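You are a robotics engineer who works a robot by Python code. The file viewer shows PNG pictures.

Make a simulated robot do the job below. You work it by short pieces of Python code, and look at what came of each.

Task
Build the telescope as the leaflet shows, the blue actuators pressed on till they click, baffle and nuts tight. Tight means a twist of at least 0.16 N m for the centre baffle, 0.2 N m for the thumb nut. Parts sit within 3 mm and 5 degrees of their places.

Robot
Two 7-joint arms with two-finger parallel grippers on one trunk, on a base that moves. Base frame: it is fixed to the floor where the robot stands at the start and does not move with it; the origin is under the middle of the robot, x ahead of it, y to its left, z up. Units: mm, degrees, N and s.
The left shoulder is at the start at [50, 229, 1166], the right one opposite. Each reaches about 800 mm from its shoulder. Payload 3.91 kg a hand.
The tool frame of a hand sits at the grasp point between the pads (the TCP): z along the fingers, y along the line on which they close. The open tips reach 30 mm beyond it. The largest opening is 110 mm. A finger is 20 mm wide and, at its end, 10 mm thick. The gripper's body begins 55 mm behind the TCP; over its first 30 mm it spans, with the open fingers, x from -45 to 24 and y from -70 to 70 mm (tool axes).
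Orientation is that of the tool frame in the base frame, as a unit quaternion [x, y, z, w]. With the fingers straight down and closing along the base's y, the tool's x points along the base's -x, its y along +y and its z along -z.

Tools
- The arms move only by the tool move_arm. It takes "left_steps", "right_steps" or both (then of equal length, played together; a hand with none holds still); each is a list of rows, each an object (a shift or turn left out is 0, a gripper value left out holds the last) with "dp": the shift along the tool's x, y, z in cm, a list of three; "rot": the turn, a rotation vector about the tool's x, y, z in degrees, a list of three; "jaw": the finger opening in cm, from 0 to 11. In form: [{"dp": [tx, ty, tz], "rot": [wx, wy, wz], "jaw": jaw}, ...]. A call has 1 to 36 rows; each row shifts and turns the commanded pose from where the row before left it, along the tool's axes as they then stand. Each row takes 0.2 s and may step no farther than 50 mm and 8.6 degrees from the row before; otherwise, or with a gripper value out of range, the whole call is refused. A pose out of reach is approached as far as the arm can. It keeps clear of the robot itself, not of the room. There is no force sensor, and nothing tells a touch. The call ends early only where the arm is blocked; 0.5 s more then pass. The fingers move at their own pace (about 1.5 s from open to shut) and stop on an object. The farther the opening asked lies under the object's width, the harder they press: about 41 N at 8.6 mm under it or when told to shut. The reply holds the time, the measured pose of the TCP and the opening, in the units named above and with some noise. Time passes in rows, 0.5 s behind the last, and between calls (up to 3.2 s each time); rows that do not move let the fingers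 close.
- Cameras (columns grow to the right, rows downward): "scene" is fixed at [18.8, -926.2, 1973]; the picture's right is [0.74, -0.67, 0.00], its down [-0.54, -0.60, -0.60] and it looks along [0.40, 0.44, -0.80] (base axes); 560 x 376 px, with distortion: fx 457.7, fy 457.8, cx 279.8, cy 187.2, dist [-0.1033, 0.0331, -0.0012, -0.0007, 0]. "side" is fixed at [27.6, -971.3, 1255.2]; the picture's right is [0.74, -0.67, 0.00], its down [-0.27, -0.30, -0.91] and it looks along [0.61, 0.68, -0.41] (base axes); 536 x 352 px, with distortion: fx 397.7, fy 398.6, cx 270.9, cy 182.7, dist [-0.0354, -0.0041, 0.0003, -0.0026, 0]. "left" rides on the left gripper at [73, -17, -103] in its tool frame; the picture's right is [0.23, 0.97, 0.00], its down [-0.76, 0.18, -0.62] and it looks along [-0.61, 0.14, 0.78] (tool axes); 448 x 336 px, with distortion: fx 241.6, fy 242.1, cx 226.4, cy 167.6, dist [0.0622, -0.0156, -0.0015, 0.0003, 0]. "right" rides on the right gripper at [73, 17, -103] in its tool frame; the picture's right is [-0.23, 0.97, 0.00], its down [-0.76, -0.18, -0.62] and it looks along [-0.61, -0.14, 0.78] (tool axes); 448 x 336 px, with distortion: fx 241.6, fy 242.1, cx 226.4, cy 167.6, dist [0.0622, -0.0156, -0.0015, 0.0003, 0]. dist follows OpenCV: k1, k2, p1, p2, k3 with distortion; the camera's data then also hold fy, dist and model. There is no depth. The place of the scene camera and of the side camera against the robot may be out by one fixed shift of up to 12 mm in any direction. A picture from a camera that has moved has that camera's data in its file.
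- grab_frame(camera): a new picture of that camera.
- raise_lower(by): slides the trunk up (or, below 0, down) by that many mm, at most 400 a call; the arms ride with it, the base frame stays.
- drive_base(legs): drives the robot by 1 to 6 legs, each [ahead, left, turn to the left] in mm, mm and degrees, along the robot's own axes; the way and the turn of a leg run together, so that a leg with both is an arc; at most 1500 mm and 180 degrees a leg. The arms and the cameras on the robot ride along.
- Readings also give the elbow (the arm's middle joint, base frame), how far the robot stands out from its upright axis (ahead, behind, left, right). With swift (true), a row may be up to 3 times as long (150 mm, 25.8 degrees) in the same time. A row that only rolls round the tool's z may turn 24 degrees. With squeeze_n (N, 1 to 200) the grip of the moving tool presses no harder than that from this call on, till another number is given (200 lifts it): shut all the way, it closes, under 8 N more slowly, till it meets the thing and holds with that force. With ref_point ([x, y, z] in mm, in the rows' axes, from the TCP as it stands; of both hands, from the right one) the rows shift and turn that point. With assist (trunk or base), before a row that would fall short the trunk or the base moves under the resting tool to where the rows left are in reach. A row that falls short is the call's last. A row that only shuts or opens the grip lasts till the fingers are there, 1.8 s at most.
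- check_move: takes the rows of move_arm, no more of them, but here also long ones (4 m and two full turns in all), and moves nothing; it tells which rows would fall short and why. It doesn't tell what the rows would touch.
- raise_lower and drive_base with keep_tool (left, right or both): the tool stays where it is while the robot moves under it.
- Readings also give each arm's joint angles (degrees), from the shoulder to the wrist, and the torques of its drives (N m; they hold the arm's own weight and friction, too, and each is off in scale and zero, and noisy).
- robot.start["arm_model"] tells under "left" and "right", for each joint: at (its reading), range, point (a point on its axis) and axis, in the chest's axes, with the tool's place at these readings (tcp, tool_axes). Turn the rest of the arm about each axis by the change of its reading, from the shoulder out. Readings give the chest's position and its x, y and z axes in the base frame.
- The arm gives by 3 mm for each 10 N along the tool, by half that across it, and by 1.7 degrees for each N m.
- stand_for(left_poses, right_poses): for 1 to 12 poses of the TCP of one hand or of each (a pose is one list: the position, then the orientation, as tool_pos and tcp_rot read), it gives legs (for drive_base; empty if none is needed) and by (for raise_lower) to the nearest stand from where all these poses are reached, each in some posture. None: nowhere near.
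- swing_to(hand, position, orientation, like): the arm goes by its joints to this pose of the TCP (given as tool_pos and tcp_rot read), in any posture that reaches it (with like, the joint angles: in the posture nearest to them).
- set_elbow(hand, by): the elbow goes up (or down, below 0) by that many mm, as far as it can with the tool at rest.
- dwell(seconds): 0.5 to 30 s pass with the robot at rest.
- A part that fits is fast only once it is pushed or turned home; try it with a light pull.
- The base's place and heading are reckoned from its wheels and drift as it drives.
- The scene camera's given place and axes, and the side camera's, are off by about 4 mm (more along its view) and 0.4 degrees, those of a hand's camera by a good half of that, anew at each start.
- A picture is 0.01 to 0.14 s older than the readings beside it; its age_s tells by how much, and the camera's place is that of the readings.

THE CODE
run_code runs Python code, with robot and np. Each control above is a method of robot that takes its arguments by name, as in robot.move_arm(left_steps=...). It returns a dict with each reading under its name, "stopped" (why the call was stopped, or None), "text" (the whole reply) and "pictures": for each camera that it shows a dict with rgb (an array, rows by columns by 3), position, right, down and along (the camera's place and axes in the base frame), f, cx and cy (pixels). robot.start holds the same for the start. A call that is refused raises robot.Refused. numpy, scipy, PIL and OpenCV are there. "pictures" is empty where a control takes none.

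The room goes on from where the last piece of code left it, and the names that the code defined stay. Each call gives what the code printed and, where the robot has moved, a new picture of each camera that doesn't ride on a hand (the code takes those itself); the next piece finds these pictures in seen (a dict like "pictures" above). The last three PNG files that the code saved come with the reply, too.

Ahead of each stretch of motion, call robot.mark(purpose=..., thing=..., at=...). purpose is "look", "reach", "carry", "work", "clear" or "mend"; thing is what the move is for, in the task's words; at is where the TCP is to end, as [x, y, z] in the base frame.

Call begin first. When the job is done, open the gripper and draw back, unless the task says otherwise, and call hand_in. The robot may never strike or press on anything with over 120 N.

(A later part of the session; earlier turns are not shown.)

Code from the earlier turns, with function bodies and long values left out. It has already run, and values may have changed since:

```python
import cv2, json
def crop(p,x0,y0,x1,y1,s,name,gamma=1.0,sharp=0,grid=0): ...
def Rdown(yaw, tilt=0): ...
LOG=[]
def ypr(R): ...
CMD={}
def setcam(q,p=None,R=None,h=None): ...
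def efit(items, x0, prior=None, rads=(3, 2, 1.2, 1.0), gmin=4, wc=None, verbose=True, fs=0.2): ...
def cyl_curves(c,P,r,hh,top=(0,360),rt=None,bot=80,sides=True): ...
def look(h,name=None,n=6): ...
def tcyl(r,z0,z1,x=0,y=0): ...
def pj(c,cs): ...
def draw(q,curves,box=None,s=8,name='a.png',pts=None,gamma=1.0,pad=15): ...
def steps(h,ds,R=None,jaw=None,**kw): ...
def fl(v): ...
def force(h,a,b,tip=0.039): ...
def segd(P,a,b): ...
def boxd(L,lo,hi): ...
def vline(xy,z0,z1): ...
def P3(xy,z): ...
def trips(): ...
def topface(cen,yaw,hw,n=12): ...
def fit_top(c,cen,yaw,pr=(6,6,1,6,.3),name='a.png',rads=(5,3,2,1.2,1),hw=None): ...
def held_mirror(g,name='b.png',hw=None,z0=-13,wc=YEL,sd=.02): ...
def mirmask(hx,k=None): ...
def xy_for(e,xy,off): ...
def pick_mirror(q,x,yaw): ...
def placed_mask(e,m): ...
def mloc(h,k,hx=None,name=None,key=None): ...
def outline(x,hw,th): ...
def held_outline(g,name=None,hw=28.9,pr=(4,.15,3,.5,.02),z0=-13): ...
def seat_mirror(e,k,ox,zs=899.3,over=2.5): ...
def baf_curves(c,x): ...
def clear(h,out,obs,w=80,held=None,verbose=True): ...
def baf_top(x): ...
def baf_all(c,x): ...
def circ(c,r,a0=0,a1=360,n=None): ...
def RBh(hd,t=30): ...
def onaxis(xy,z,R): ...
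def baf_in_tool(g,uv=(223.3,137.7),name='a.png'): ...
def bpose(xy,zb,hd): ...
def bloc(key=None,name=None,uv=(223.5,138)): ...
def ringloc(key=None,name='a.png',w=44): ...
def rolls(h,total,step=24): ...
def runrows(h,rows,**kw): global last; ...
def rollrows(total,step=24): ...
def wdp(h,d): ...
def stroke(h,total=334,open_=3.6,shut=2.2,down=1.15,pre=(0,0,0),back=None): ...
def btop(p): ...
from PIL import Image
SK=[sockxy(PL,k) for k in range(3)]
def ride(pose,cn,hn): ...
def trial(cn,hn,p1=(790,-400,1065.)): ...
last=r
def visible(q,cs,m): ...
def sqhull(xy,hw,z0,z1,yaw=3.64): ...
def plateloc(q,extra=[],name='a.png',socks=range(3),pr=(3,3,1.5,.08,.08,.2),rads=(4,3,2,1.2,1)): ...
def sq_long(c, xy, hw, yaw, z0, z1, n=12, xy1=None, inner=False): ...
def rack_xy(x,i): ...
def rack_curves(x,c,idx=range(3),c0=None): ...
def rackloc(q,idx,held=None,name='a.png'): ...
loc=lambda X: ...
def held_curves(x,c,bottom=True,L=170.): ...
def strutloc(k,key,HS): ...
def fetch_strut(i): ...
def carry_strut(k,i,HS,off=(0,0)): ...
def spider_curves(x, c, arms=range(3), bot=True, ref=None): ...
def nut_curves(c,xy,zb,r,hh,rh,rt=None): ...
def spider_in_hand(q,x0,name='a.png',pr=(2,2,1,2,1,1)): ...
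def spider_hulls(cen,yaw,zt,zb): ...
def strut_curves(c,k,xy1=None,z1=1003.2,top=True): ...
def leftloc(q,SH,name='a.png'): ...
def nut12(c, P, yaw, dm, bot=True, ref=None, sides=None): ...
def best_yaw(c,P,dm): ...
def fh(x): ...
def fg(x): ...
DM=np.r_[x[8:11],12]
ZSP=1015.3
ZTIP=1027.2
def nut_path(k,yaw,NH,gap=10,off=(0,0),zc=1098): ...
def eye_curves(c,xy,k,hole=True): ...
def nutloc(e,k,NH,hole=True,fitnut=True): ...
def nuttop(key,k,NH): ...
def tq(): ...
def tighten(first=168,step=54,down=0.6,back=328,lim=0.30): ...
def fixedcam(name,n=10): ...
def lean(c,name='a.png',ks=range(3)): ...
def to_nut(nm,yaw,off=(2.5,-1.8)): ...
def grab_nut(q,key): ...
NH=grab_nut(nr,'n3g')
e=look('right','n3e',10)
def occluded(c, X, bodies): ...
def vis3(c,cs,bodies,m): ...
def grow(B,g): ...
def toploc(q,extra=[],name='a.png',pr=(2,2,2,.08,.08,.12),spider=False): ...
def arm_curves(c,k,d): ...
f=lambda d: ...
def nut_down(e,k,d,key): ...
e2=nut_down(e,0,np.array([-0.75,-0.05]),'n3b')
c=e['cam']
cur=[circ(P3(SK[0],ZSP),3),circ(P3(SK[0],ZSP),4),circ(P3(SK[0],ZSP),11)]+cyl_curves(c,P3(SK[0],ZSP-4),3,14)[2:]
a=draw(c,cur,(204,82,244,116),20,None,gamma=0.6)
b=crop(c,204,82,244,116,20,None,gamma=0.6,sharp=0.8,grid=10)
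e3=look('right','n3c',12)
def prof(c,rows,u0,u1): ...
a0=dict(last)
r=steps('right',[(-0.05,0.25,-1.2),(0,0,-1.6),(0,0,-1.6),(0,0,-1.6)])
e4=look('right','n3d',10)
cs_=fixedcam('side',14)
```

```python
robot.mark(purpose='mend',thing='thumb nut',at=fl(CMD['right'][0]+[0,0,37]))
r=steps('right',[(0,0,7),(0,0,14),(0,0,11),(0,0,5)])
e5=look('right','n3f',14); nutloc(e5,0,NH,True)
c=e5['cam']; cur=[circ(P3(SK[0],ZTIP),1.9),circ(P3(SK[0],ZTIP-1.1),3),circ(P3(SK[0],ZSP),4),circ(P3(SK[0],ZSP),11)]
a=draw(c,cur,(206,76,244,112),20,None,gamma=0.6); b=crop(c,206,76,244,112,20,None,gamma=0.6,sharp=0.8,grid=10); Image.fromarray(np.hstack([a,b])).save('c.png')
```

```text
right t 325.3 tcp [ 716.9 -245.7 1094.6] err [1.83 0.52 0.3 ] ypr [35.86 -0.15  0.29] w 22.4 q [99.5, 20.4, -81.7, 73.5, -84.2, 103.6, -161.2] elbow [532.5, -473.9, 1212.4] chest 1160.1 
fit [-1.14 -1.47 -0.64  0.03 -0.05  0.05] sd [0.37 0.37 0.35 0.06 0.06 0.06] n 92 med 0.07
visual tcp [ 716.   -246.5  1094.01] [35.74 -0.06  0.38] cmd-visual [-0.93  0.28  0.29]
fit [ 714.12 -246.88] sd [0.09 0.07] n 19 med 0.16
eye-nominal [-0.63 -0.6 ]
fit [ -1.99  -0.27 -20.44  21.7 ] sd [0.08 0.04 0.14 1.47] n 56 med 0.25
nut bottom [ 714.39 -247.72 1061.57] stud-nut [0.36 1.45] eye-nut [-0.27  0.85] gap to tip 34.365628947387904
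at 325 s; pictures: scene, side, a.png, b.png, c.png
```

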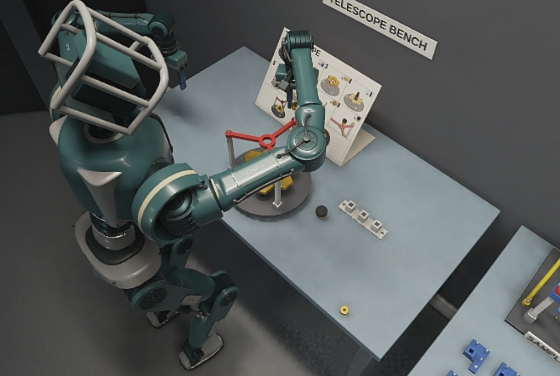

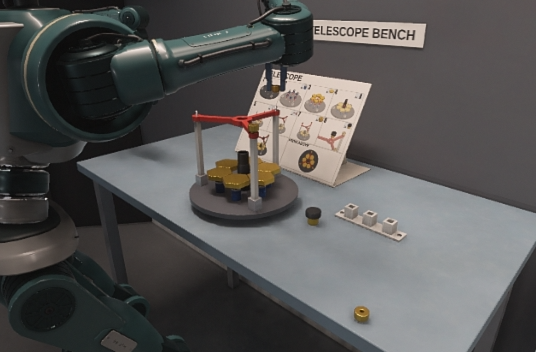

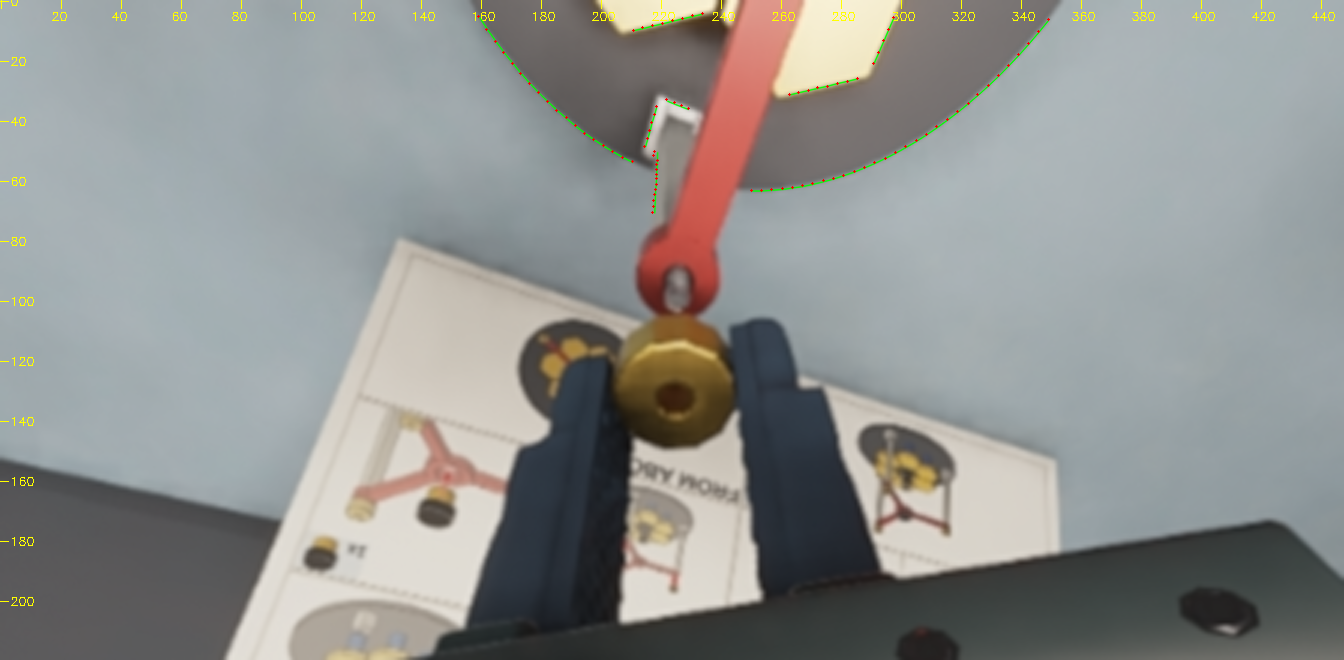

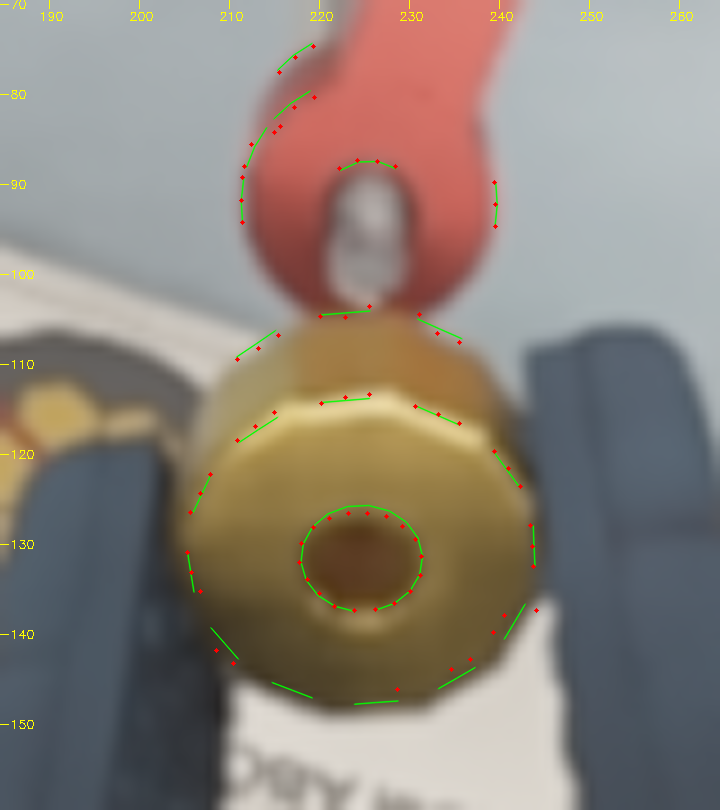

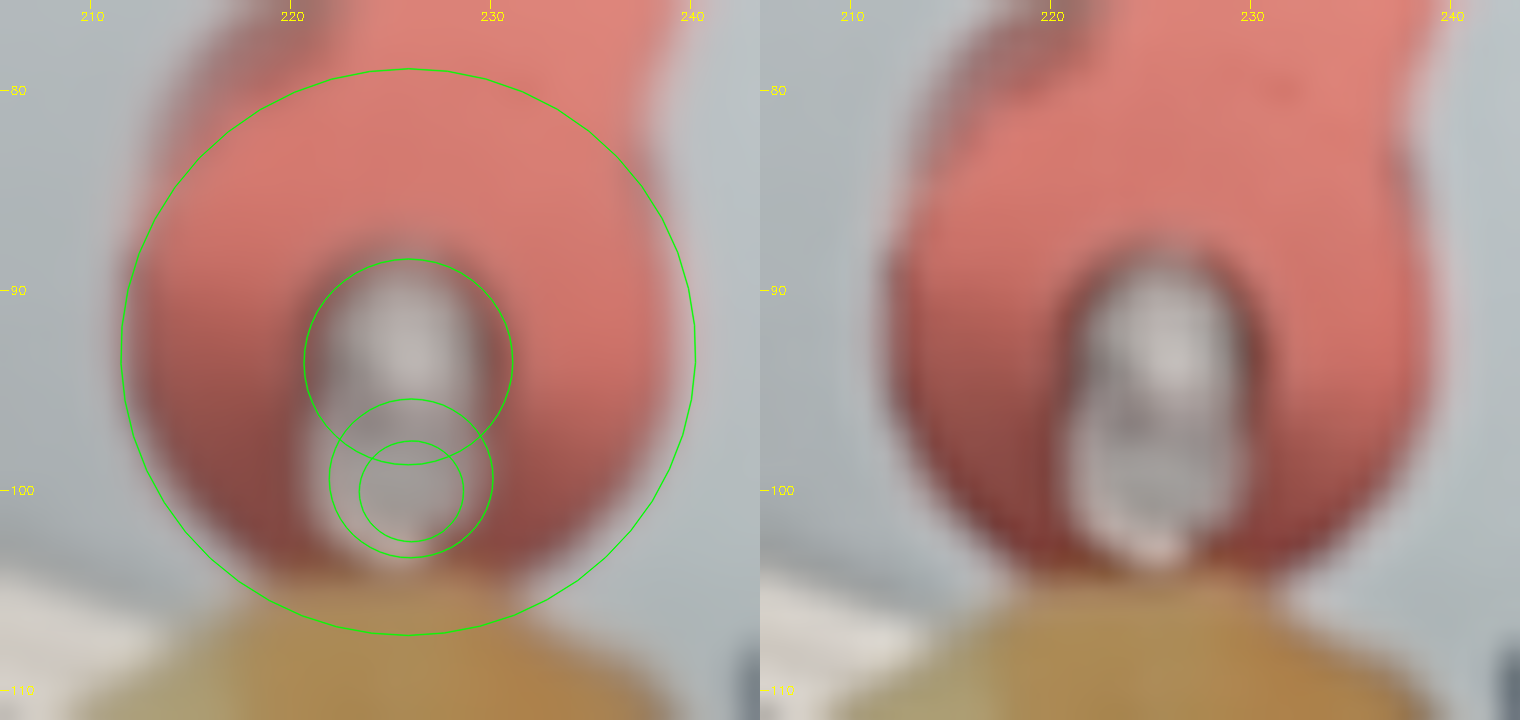

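```python
NHT=14.; DM=DM*0.984
def nutloc(e,k,NH,hole=True,stud=None):
    toploc(e,[tcyl(12.5,-NH[2]-1,-NH[2]+12.5,-NH[0],NH[1])])
    c=dict(e['cam']); c['mask']=cv2.erode(e['hm'],np.ones((3,3),np.uint8))
    x,E=efit([(c,lambda x:pj(c,eye_curves(c,x,k,hole)))],SK[k],[1.5,1.5],rads=(2.5,1.5,1),gmin=2); print('eye-nominal',x-SK[k])
    Wd=lambda X:e['vp']+(e['vR']@Rdown(0)@np.asarray(X).T).T
    cg=setcam(e,np.zeros(3),Rdown(0)); cg['mask']=None
    y,E2=efit([(cg,lambda y:pj(cg,nut12(cg,y[:3],y[3],DM,ref=(NH[:3],NH[3]))))],NH,[.5,.5,.1,3],rads=(1.5,1),gmin=2)
    nb=Wd(y[:3]-[0,0,NHT]); st=SK[k] if stud is None else stud; print('nut bottom',nb,'stud-nut',st-nb[:2],'eye-nut',x-nb[:2],'gap to tip',nb[2]-ZTIP)
    draw(c,eye_curves(c,x,k,hole)+[Wd(u) for u in nut12(cg,y[:3],y[3],DM)],(185,70,265,160),9,'b.png',np.vstack([E[0],E2[0]]),gamma=0.7)
    e['nb']=nb; e['eye']=x; e['nh']=y; return e
NH=np.array([-3.0,-0.1,-18.6,20.5]); ST0=np.array([715.08,-246.72])
nutloc(e5,0,NH,True,ST0); d=ST0-e5['nb'][:2]-[0,0.35]
robot.mark(purpose='carry',thing='thumb nut',at=fl(CMD['right'][0]+np.r_[d,-42]))
r=steps('right',[np.r_[d*0.7,-6],np.r_[d*0.3,-11],(0,0,-9),(0,0,-5)])
e6=look('right','n3g2',12); nutloc(e6,0,NH,False,ST0)
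```

```text
fit [-1.14 -1.47 -0.64  0.03 -0.05  0.05] sd [0.37 0.37 0.35 0.06 0.06 0.06] n 92 med 0.07
visual tcp [ 716.   -246.5  1094.01] [35.74 -0.06  0.38] cmd-visual [-0.93  0.28  0.29]
fit [ 714.12 -246.88] sd [0.09 0.07] n 19 med 0.16
eye-nominal [-0.63 -0.6 ]
fit [ -3.04  -0.02 -18.61  22.21] sd [0.07 0.04 0.1  1.47] n 56 med 0.28
nut bottom [ 713.39 -248.14 1061.4 ] stud-nut [1.69 1.42] eye-nut [0.73 1.26] gap to tip 34.19860649694306
  right t 326.6 tcp [ 716.8 -243.4 1062.6] err [ 0.04  1.75 -0.7 ] ypr [35.86 -0.15  0.29] w 22.4 q [96.4, 21.0, -83.0, 75.2, -86.1, 100.5, -160.6] elbow [532.5, -475.8, 1194.9] chest 1160.1 
fit [-0.66 -1.22 -0.36  0.03 -0.07  0.18] sd [0.33 0.33 0.3  0.06 0.06 0.06] n 88 med 0.09
visual tcp [ 717.4  -244.35 1061.74] [35.69 -0.08  0.32] cmd-visual [-0.65 -0.8   1.56]
fit [ 714.1  -246.71] sd [0.18 0.07] n 10 med 0.31
eye-nominal [-0.65 -0.44]
fit [ -2.88  -0.16 -18.61  20.12] sd [0.06 0.04 0.1  1.38] n 56 med 0.33
nut bottom [ 715.02 -246.05 1029.13] stud-nut [ 0.06 -0.67] eye-nut [-0.92 -0.67] gap to tip 1.9263055103699571
at 327 s; pictures: scene, side, a.png, b.png
```

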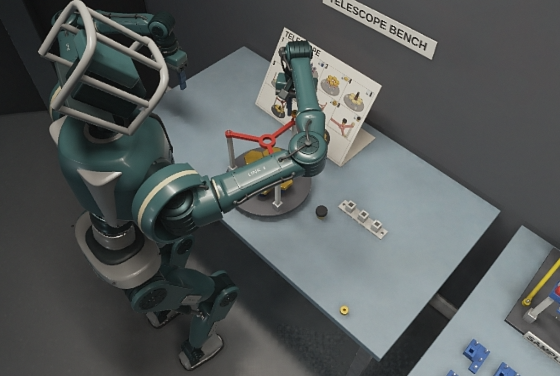

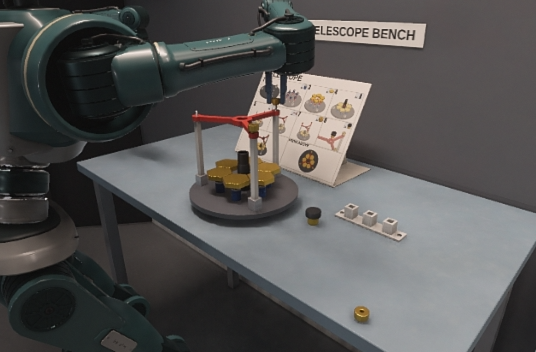

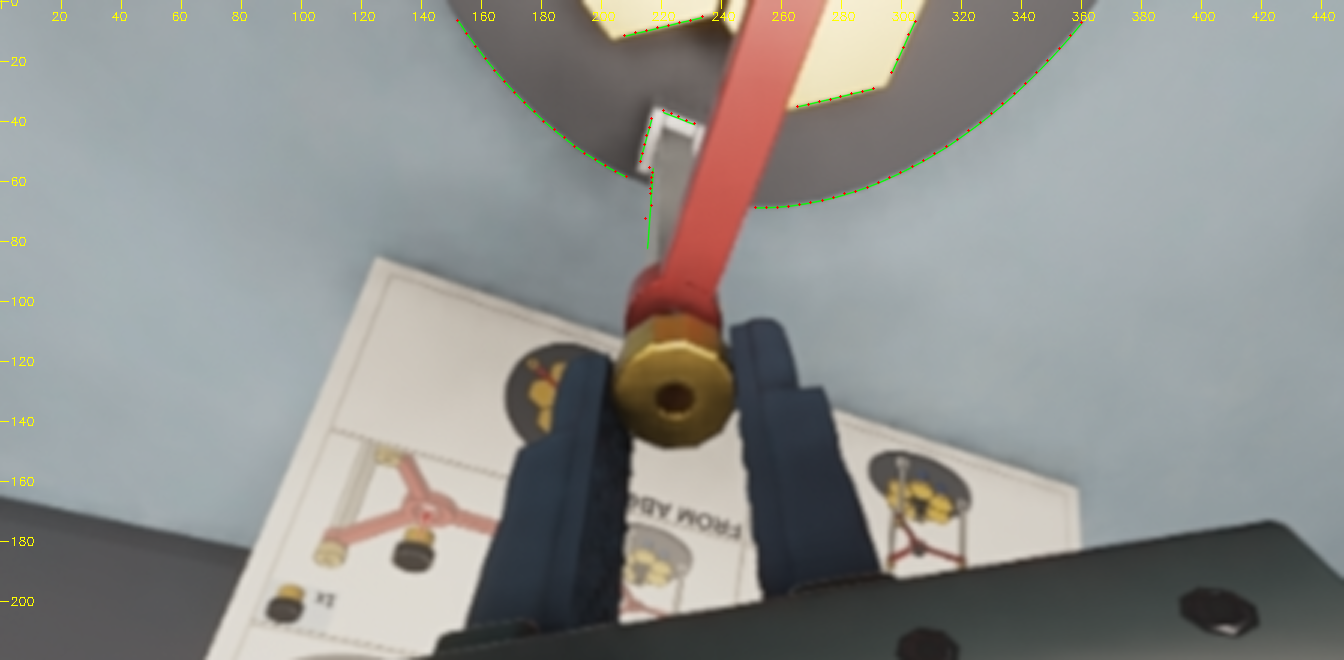

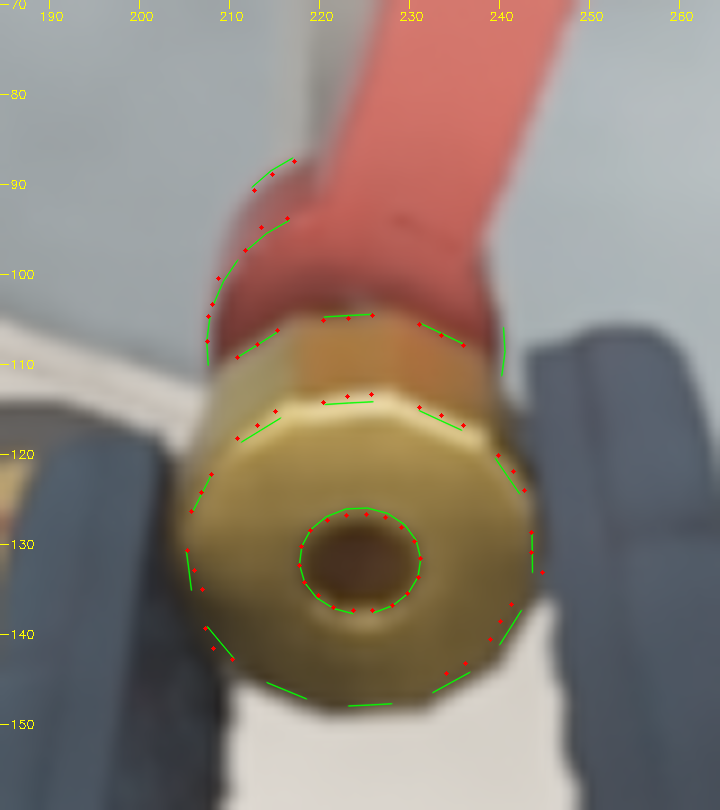

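```python
a0=dict(last)
r=steps('right',[(0.1,-0.55,-0.6),(0,0,-1.6),(0,0,-1.9),(0,0,-1.9)]); F=force('right',a0,r,0.03); print(F)
e7=look('right','n3h2',8); nutloc(e7,0,NH,False,ST0)
if e7['nb'][2]<ZTIP-2.5:
    tot=e7['nb'][2]-1020.7+2.2; r=steps('right',[(0,0,-tot*.55),(0,0,-tot*.45)]); print(force('right',a0,r,0.03))
    e8=look('right','n3i',8); nutloc(e8,0,NH,False,ST0)
```

```text
right t 327.7 tcp [ 718.6 -245.3 1056.3] err [ 1.74  0.4  -1.  ] ypr [35.86 -0.26  0.32] w 22.4 q [95.9, 21.3, -83.2, 75.6, -86.5, 100.0, -160.6] elbow [532.2, -476.3, 1191.9] chest 1160.1 
(array([-0.27, -1.08, -0.38]), array([-0.38,  0.78, -0.05,  0.2 , -0.06, -0.07, -0.01]))
fit [-1.49 -0.91 -0.59  0.03 -0.07  0.13] sd [0.31 0.31 0.29 0.06 0.06 0.06] n 93 med 0.09
visual tcp [ 717.44 -245.4  1055.95] [35.73 -0.1   0.33] cmd-visual [-0.59 -0.3   1.35]
fit [ 714.53 -246.53] sd [0.75 0.46] n 5 med 0.15
eye-nominal [-0.23 -0.26]
fit [ -2.86  -0.16 -18.61  20.06] sd [0.06 0.04 0.1  1.52] n 56 med 0.34
nut bottom [ 715.06 -247.08 1023.34] stud-nut [0.02 0.36] eye-nut [-0.53  0.55] gap to tip -3.857955856972694
  right t 328.4 tcp [ 717.5 -244.3 1052. ] err [ 0.64  1.4  -0.46] ypr [35.86 -0.26  0.32] w 22.4 q [95.5, 21.4, -83.4, 75.8, -86.7, 99.7, -160.5] elbow [534.3, -480.0, 1190.7] chest 1160.1 
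(array([ 0.01, -0.96, -0.97]), array([-0.68,  0.81, -0.11,  0.21, -0.12, -0.15, -0.03]))
fit [-1.07 -1.04  0.38  0.   -0.11  0.11] sd [0.28 0.29 0.27 0.05 0.06 0.06] n 98 med 0.09
visual tcp [ 717.22 -245.42 1052.07] [35.72 -0.05  0.28] cmd-visual [-0.36 -0.28  0.38]
fit [ 714.18 -246.47] sd [0.74 0.46] n 3 med 0.03
eye-nominal [-0.58 -0.19]
fit [ -2.85  -0.16 -18.61  19.78] sd [0.07 0.04 0.1  1.54] n 55 med 0.39
nut bottom [ 714.88 -247.1  1019.46] stud-nut [0.2  0.38] eye-nut [-0.7   0.64] gap to tip -7.736678657488483
at 328 s; pictures: scene, side, a.png, b.png
```

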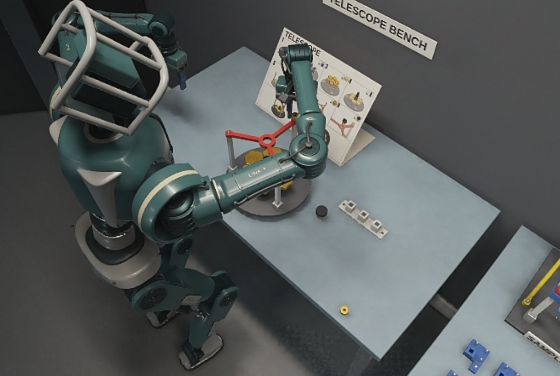

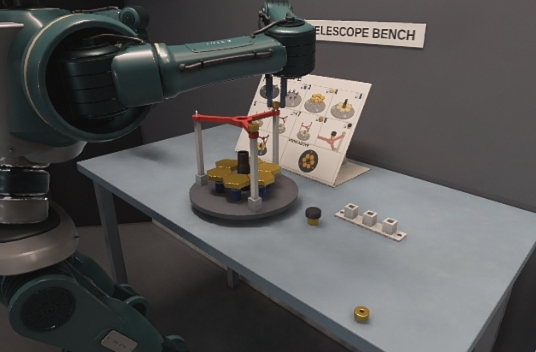

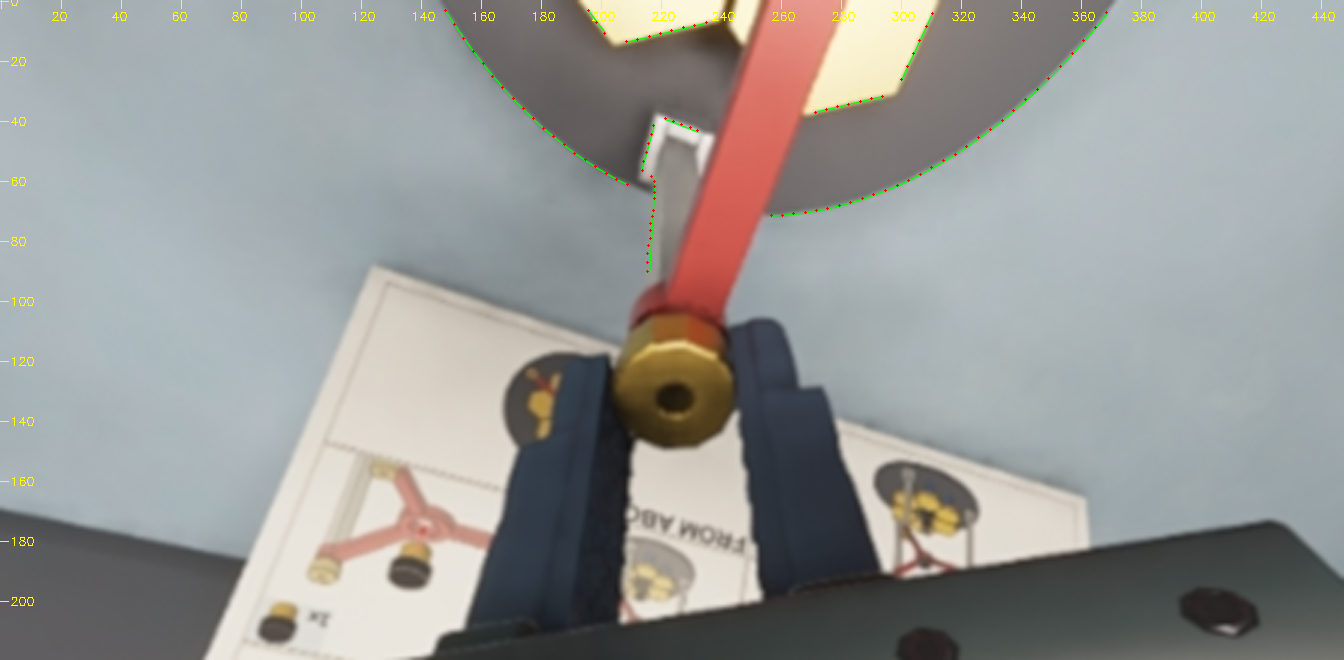

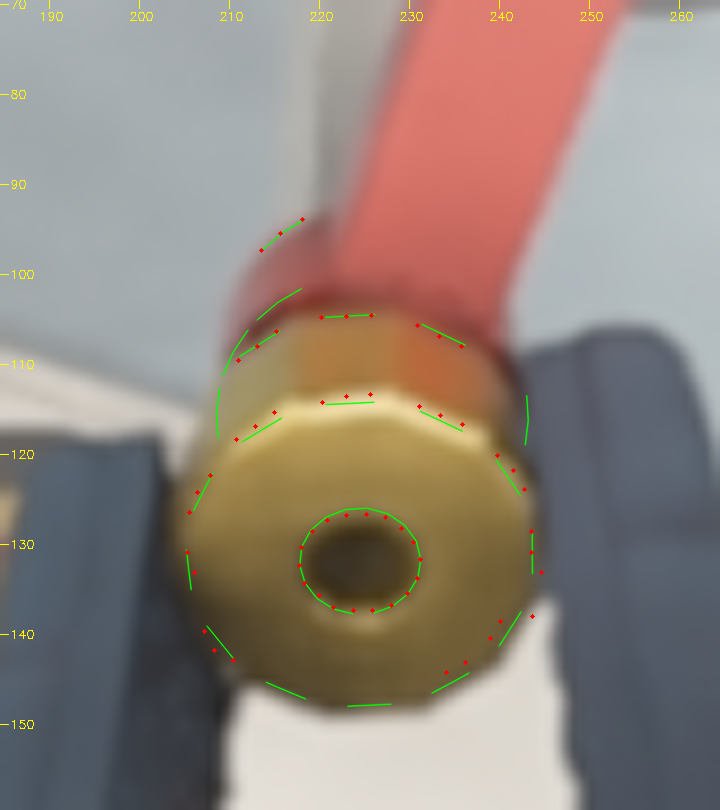

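```python
def roll_about(total,rp,down=0):
    p,R=CMD['right']; rp=np.array(rp,float)
    r=runrows('right',([{'dp':[0,0,down/10]}] if down else [])+rollrows(total),ref_point=fl(rp))
    p2,R2=CMD['right']; CMD['right']=(p2+R@rp-R2@rp,R2); return r
robot.mark(purpose='work',thing='thumb nut',at=fl(CMD['right'][0]+[0,0,-2]))
r=steps('right',[(0,0.3,-2.2)]); print(force('right',a0,r,0.03))
e9=look('right','n3j',8); nutloc(e9,0,NH,False,ST0)
assert e9['nb'][2]>1018.2
r=roll_about(324,[2.9,0,0]); print(CMD['right'][0])
e10=look('right','n3k',8); nutloc(e10,0,NH,False,ST0)
cs_=fixedcam('side',10); crop(cs_,260,90,292,130,20,'c.png',gamma=0.8,sharp=0.8,grid=10)
```

```text
right t 328.8 tcp [ 717.6 -244.1 1052.2] err [0.74 1.3  1.94] ypr [35.86 -0.26  0.32] w 22.4 q [95.5, 21.1, -83.4, 75.5, -86.7, 99.7, -160.6] elbow [535.2, -474.8, 1192.6] chest 1160.2 
(array([ 0.57,  0.23, -3.38]), array([-1.32, -0.13, -1.3 ,  0.1 , -0.13, -0.2 ,  0.01]))
fit [-0.44 -1.26  0.51  0.08 -0.1   0.01] sd [0.29 0.29 0.27 0.05 0.06 0.06] n 98 med 0.08
visual tcp [ 717.66 -244.89 1052.15] [35.67 -0.17  0.26] cmd-visual [-0.8  -0.51 -1.89]
fit [ 714.36 -246.33] sd [0.74 0.47] n 3 med 0.06
eye-nominal [-0.4  -0.06]
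fit [ -2.91  -0.15 -18.61  20.84] sd [0.07 0.04 0.1  1.54] n 55 med 0.39
nut bottom [ 715.22 -246.65 1019.55] stud-nut [-0.14 -0.07] eye-nut [-0.87  0.32] gap to tip -7.651675813312977
  right t 332.0 tcp [ 715.6 -243.3 1051.3] err [-1.26  2.1   1.04] ypr [72.02  0.04  0.25] w 22.4 q [101.7, 21.4, -93.8, 76.2, -79.3, 93.2, 162.9] elbow [528.6, -478.1, 1219.3] chest 1161.9 
   torques [13.34, -0.82, 5.32, -0.33, 0.11, -0.23, 0.04]
[ 715.41 -244.35 1050.26]
fit [-0.2  -1.45 -0.23 -0.03 -0.07  0.14] sd [0.22 0.22 0.27 0.05 0.04 0.03] n 157 med 0.12
visual tcp [ 715.74 -244.03 1050.9 ] [72.05  0.07  0.11] cmd-visual [-0.34 -0.32 -0.65]
fit [ 714.21 -246.63] sd [0.27 0.07] n 6 med 0.05
eye-nominal [-0.55 -0.36]
fit [ -3.07  -0.06 -18.62  22.86] sd [0.07 0.04 0.1  1.54] n 56 med 0.39
nut bottom [ 714.8  -246.91 1018.28] stud-nut [0.28 0.19] eye-nut [-0.6   0.28] gap to tip -8.91704257849085
at 332 s; pictures: scene, side, a.png, b.png, c.png
```

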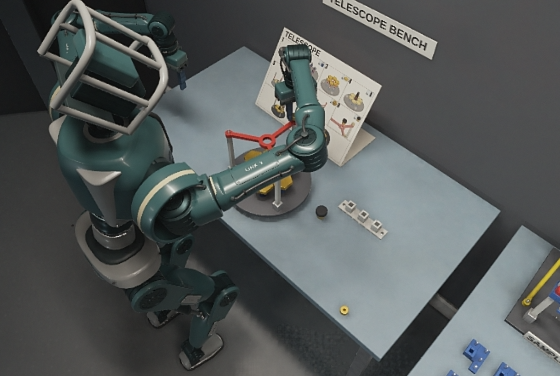

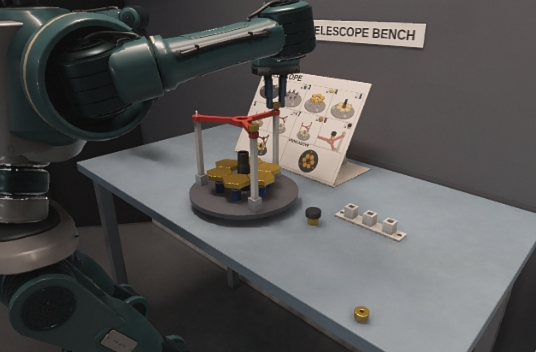

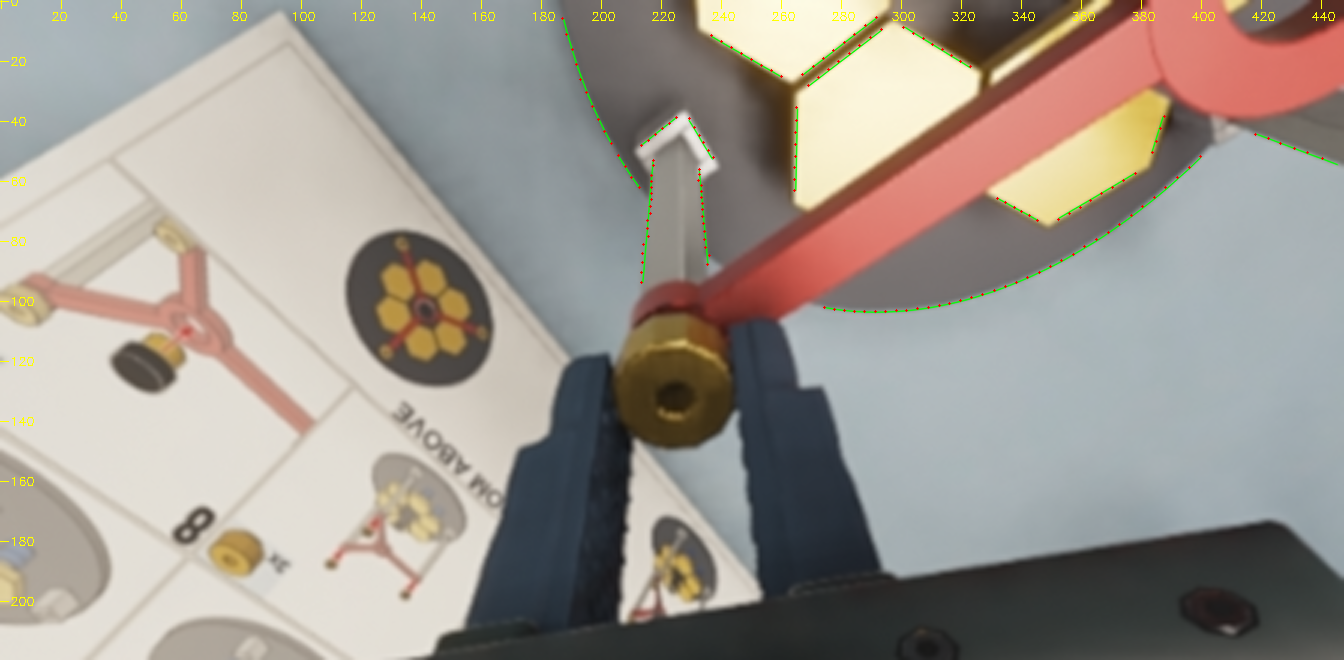

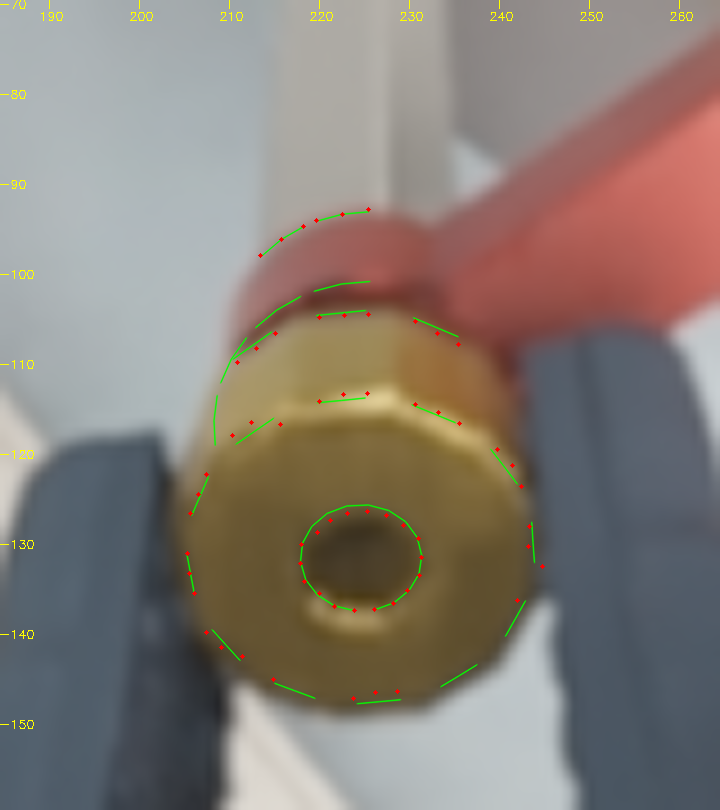

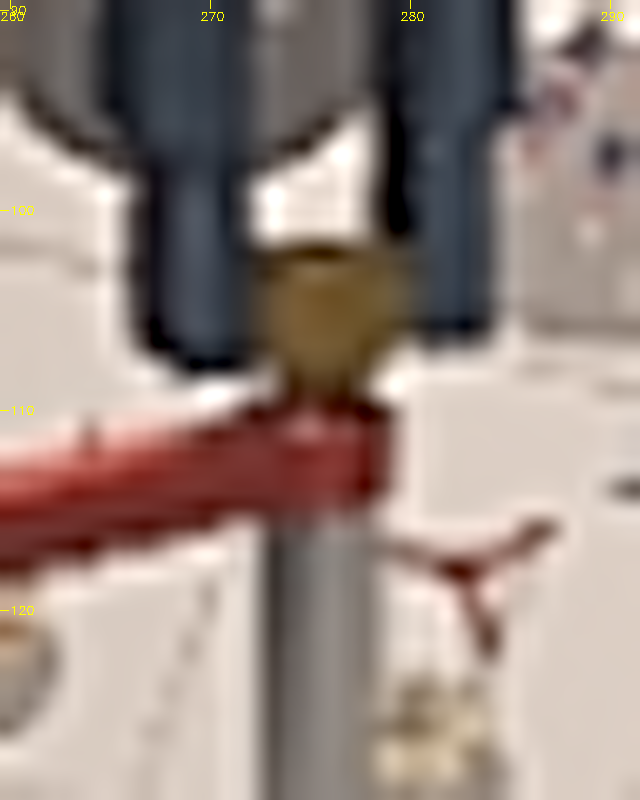

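```python
def stroke(h,total=328,open_=3.3,shut=1.6,down=1.0,pre=(0,0,0),back=None):
    rows=[{'jaw':open_}]
    if np.any(pre): rows.append({'dp':wdp(h,pre)})
    rows+=rollrows(-(back or total))+[{'jaw':shut},{'dp':[0,0,down/10]}]+rollrows(total)
    return runrows(h,rows)
r=stroke('right',total=326,down=0.4,pre=(-0.85,-2.55,0.6))
q=look('right','n3l',6); toploc(q,[tcyl(13,15,36)],name=None); print('tips above spider',q['vp'][2]-30-ZSP); crop(q,185,70,265,160,9,'a.png',gamma=0.7)
if tq()<0.12:
    r=stroke('right',total=326,down=1.0)
    q=look('right','n3m',6); toploc(q,[tcyl(13,15,36)],name=None); print('tips above spider',q['vp'][2]-30-ZSP); crop(q,185,70,265,160,9,'b.png',gamma=0.7)
cs_=fixedcam('side',10); crop(cs_,260,90,292,130,20,'c.png',gamma=0.8,sharp=0.8,grid=10)
```

```text
right t 340.4 tcp [ 715.8 -246.6 1049. ] err [ 1.24  0.3  -1.46] ypr [71.93 -0.05  0.32] w 22.6 q [100.7, 22.1, -92.6, 76.9, -80.3, 93.8, 163.2] elbow [528.5, -481.2, 1215.6] chest 1162.2 
   torques [17.18, 0.38, 8.21, -0.3, 0.09, 0.06, -0.03]
fit [-1.01 -0.91 -0.92  0.06 -0.12  0.04] sd [0.24 0.21 0.26 0.05 0.05 0.03] n 158 med 0.13
visual tcp [ 715.01 -247.06 1048.16] [71.75  0.07  0.22] cmd-visual [-0.46  0.17  2.29]
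tips above spider 2.8630271357953916
  right t 348.1 tcp [ 714.6 -245.8 1050. ] err [0.04 1.1  0.54] ypr [71.77  0.04  0.25] w 22.6 q [101.8, 22.1, -93.7, 77.1, -79.3, 93.2, 163.3] elbow [528.6, -478.8, 1221.5] chest 1161.4 
   torques [13.83, -0.76, 5.52, -0.32, 0.1, 0.09, -0.01]
fit [-1.07 -1.3  -0.    0.01 -0.11  0.26] sd [0.21 0.21 0.26 0.05 0.04 0.03] n 159 med 0.11
visual tcp [ 714.49 -246.84 1050.04] [71.9   0.09  0.06] cmd-visual [ 0.07 -0.06 -0.58]
tips above spider 4.735870342419503
at 348 s; pictures: scene, side, a.png, b.png, c.png
```

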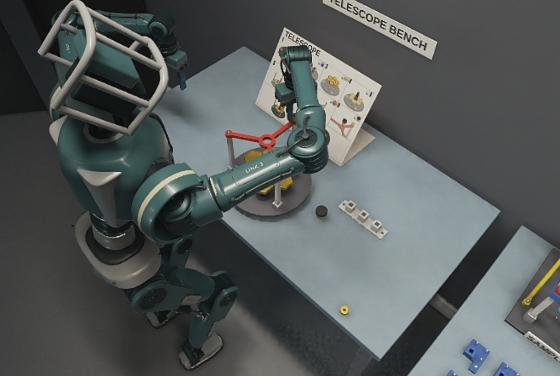

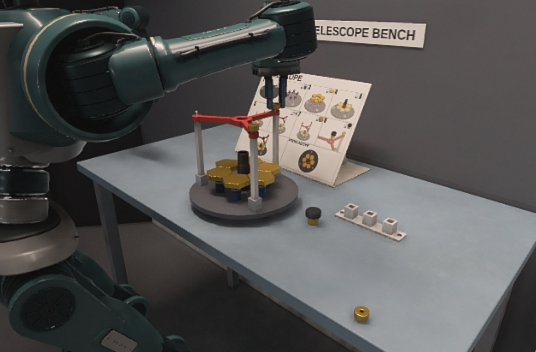

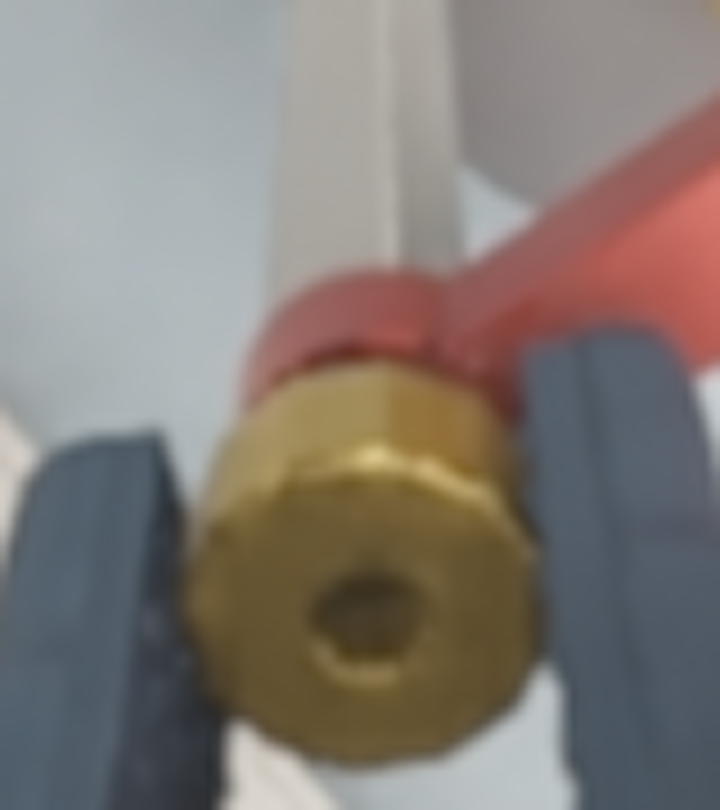

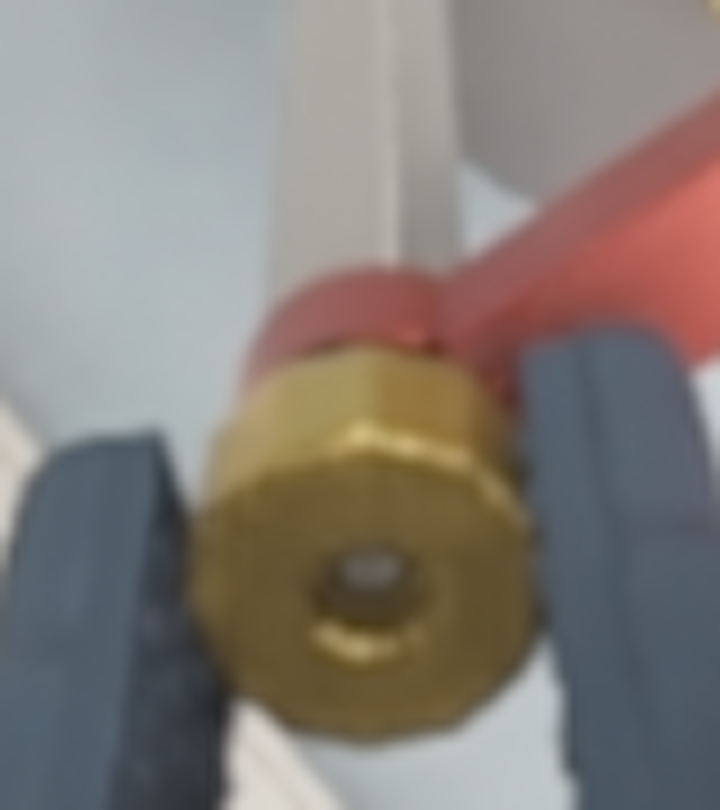

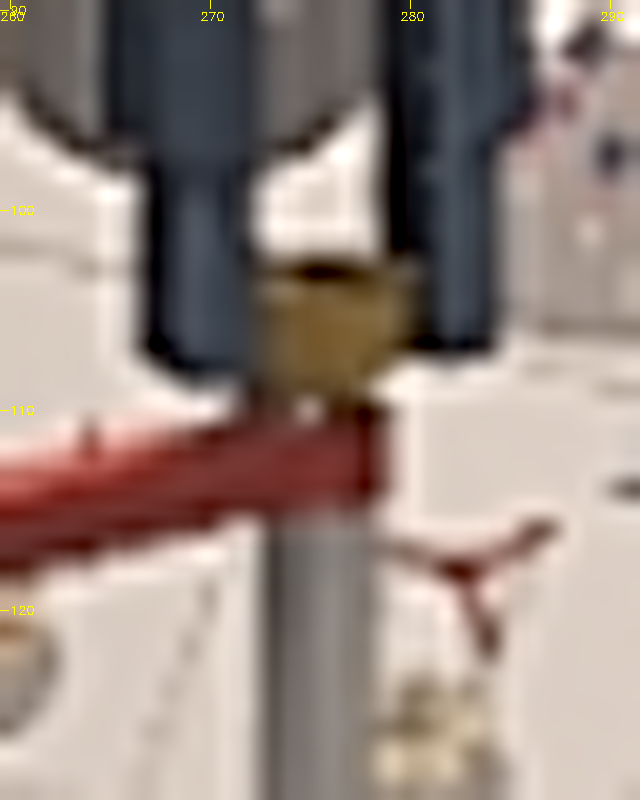

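```python
done=tighten(first=216,step=110,down=1.0,back=326)
q=look('right','n3n',6); toploc(q,[tcyl(13,15,36)],name=None); print('tips above spider',q['vp'][2]-30-ZSP); crop(q,185,70,265,160,9,'b.png',gamma=0.7)
cs_=fixedcam('side',10); crop(cs_,260,90,292,130,20,'c.png',gamma=0.8,sharp=0.8,grid=10); lean(cs_,None)
```

```text
right t 354.6 tcp [ 715.2 -247.  1049.6] err [ 0.64 -0.1   1.14] ypr [-178.4     0.34   -0.23] w 22.6 q [98.0, 22.2, -88.0, 77.1, -83.5, 96.5, 54.0] elbow [533.0, -481.0, 1202.5] chest 1160.0 
   torques [15.26, -0.88, 6.54, 0.29, -0.15, -0.27, 0.01]
  right t 356.6 tcp [ 715.6 -247.2 1049.2] err [ 1.04 -0.3   0.74] ypr [72.02  0.18  0.44] w 22.6 q [101.3, 22.2, -92.9, 77.0, -79.7, 93.6, 163.1] elbow [526.9, -481.1, 1217.5] chest 1159.1 
   torques [13.8, 0.31, 6.4, -0.39, -0.02, 0.07, -0.03]
turned 326 torque -0.03
fit [-1.33 -1.3  -0.74 -0.   -0.1   0.14] sd [0.22 0.21 0.26 0.05 0.04 0.03] n 157 med 0.13
visual tcp [ 714.51 -247.16 1048.54] [71.87  0.29  0.17] cmd-visual [ 0.05  0.26 -0.09]
tips above spider 3.2445363618355714
0 dir [ 0.74 -0.68] foot, top offset [ 0.49  1.5  -0.23]
1 dir [ 0.86 -0.52] foot, top offset [-0.03  1.54  0.06]
2 dir [ 0.78 -0.63] foot, top offset [ 0.19  1.67 -0.11]
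at 357 s; pictures: scene, side, b.png, c.png
```

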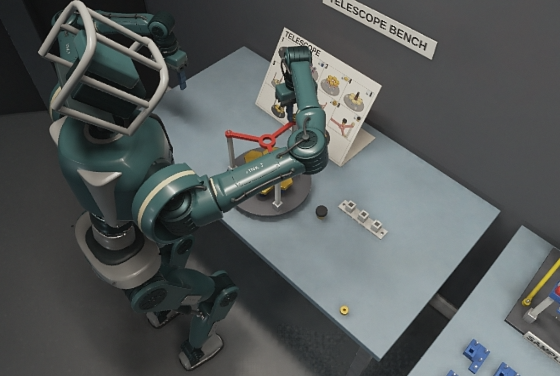

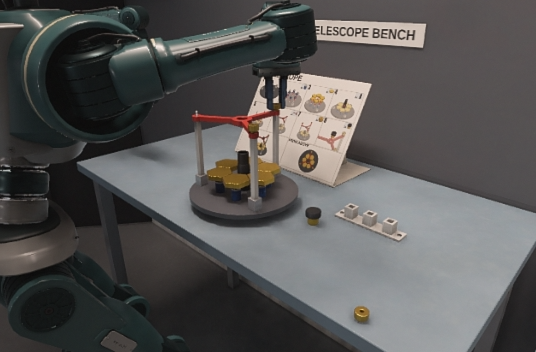

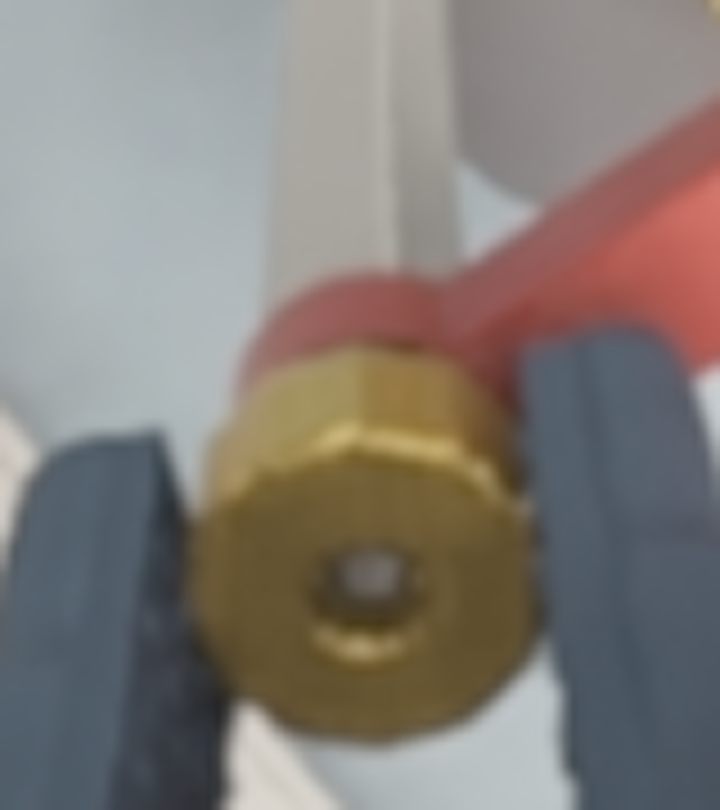

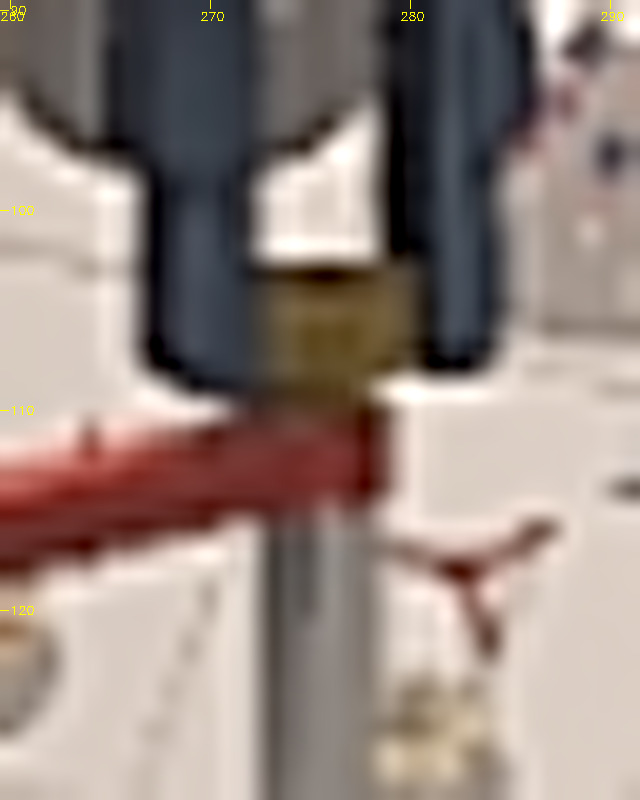

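```python
done=tighten(first=144,step=36,down=0.5,back=300)
q=look('right','n3o',6); crop(q,185,70,265,160,9,'b.png',gamma=0.7)
cs_=fixedcam('side',10); crop(cs_,260,90,292,130,20,'c.png',gamma=0.8,sharp=0.8,grid=10); lean(cs_,None); print(ypr(CMD['right'][1]))
```

```text
right t 362.3 tcp [ 716.5 -245.5 1047.7] err [ 1.94  1.4  -0.26] ypr [-131.84    0.07   -0.41] w 22.6 q [96.4, 22.2, -86.5, 77.1, -85.1, 97.2, 7.5] elbow [531.6, -482.2, 1197.8] chest 1163.8 
   torques [15.37, 0.55, 6.98, 0.14, -0.21, -0.22, 0.15]
  right t 362.9 tcp [ 716.6 -245.  1047.7] err [ 2.04  1.9  -0.26] ypr [-155.63    0.29   -0.3 ] w 22.8 q [96.7, 22.1, -86.8, 77.1, -84.9, 96.9, 31.3] elbow [532.0, -483.0, 1196.3] chest 1163.8 
   torques [15.75, -0.3, 6.79, -0.16, -0.4, -0.32, 0.3]
turned 168 torque 0.3
0 dir [ 0.74 -0.68] foot, top offset [ 0.54  1.41 -0.22]
1 dir [ 0.86 -0.52] foot, top offset [-0.11  1.44  0.06]
2 dir [ 0.78 -0.63] foot, top offset [ 0.28  2.09 -0.14]
[-156.   -0.    0.]
at 363 s; pictures: scene, side, b.png, c.png
```

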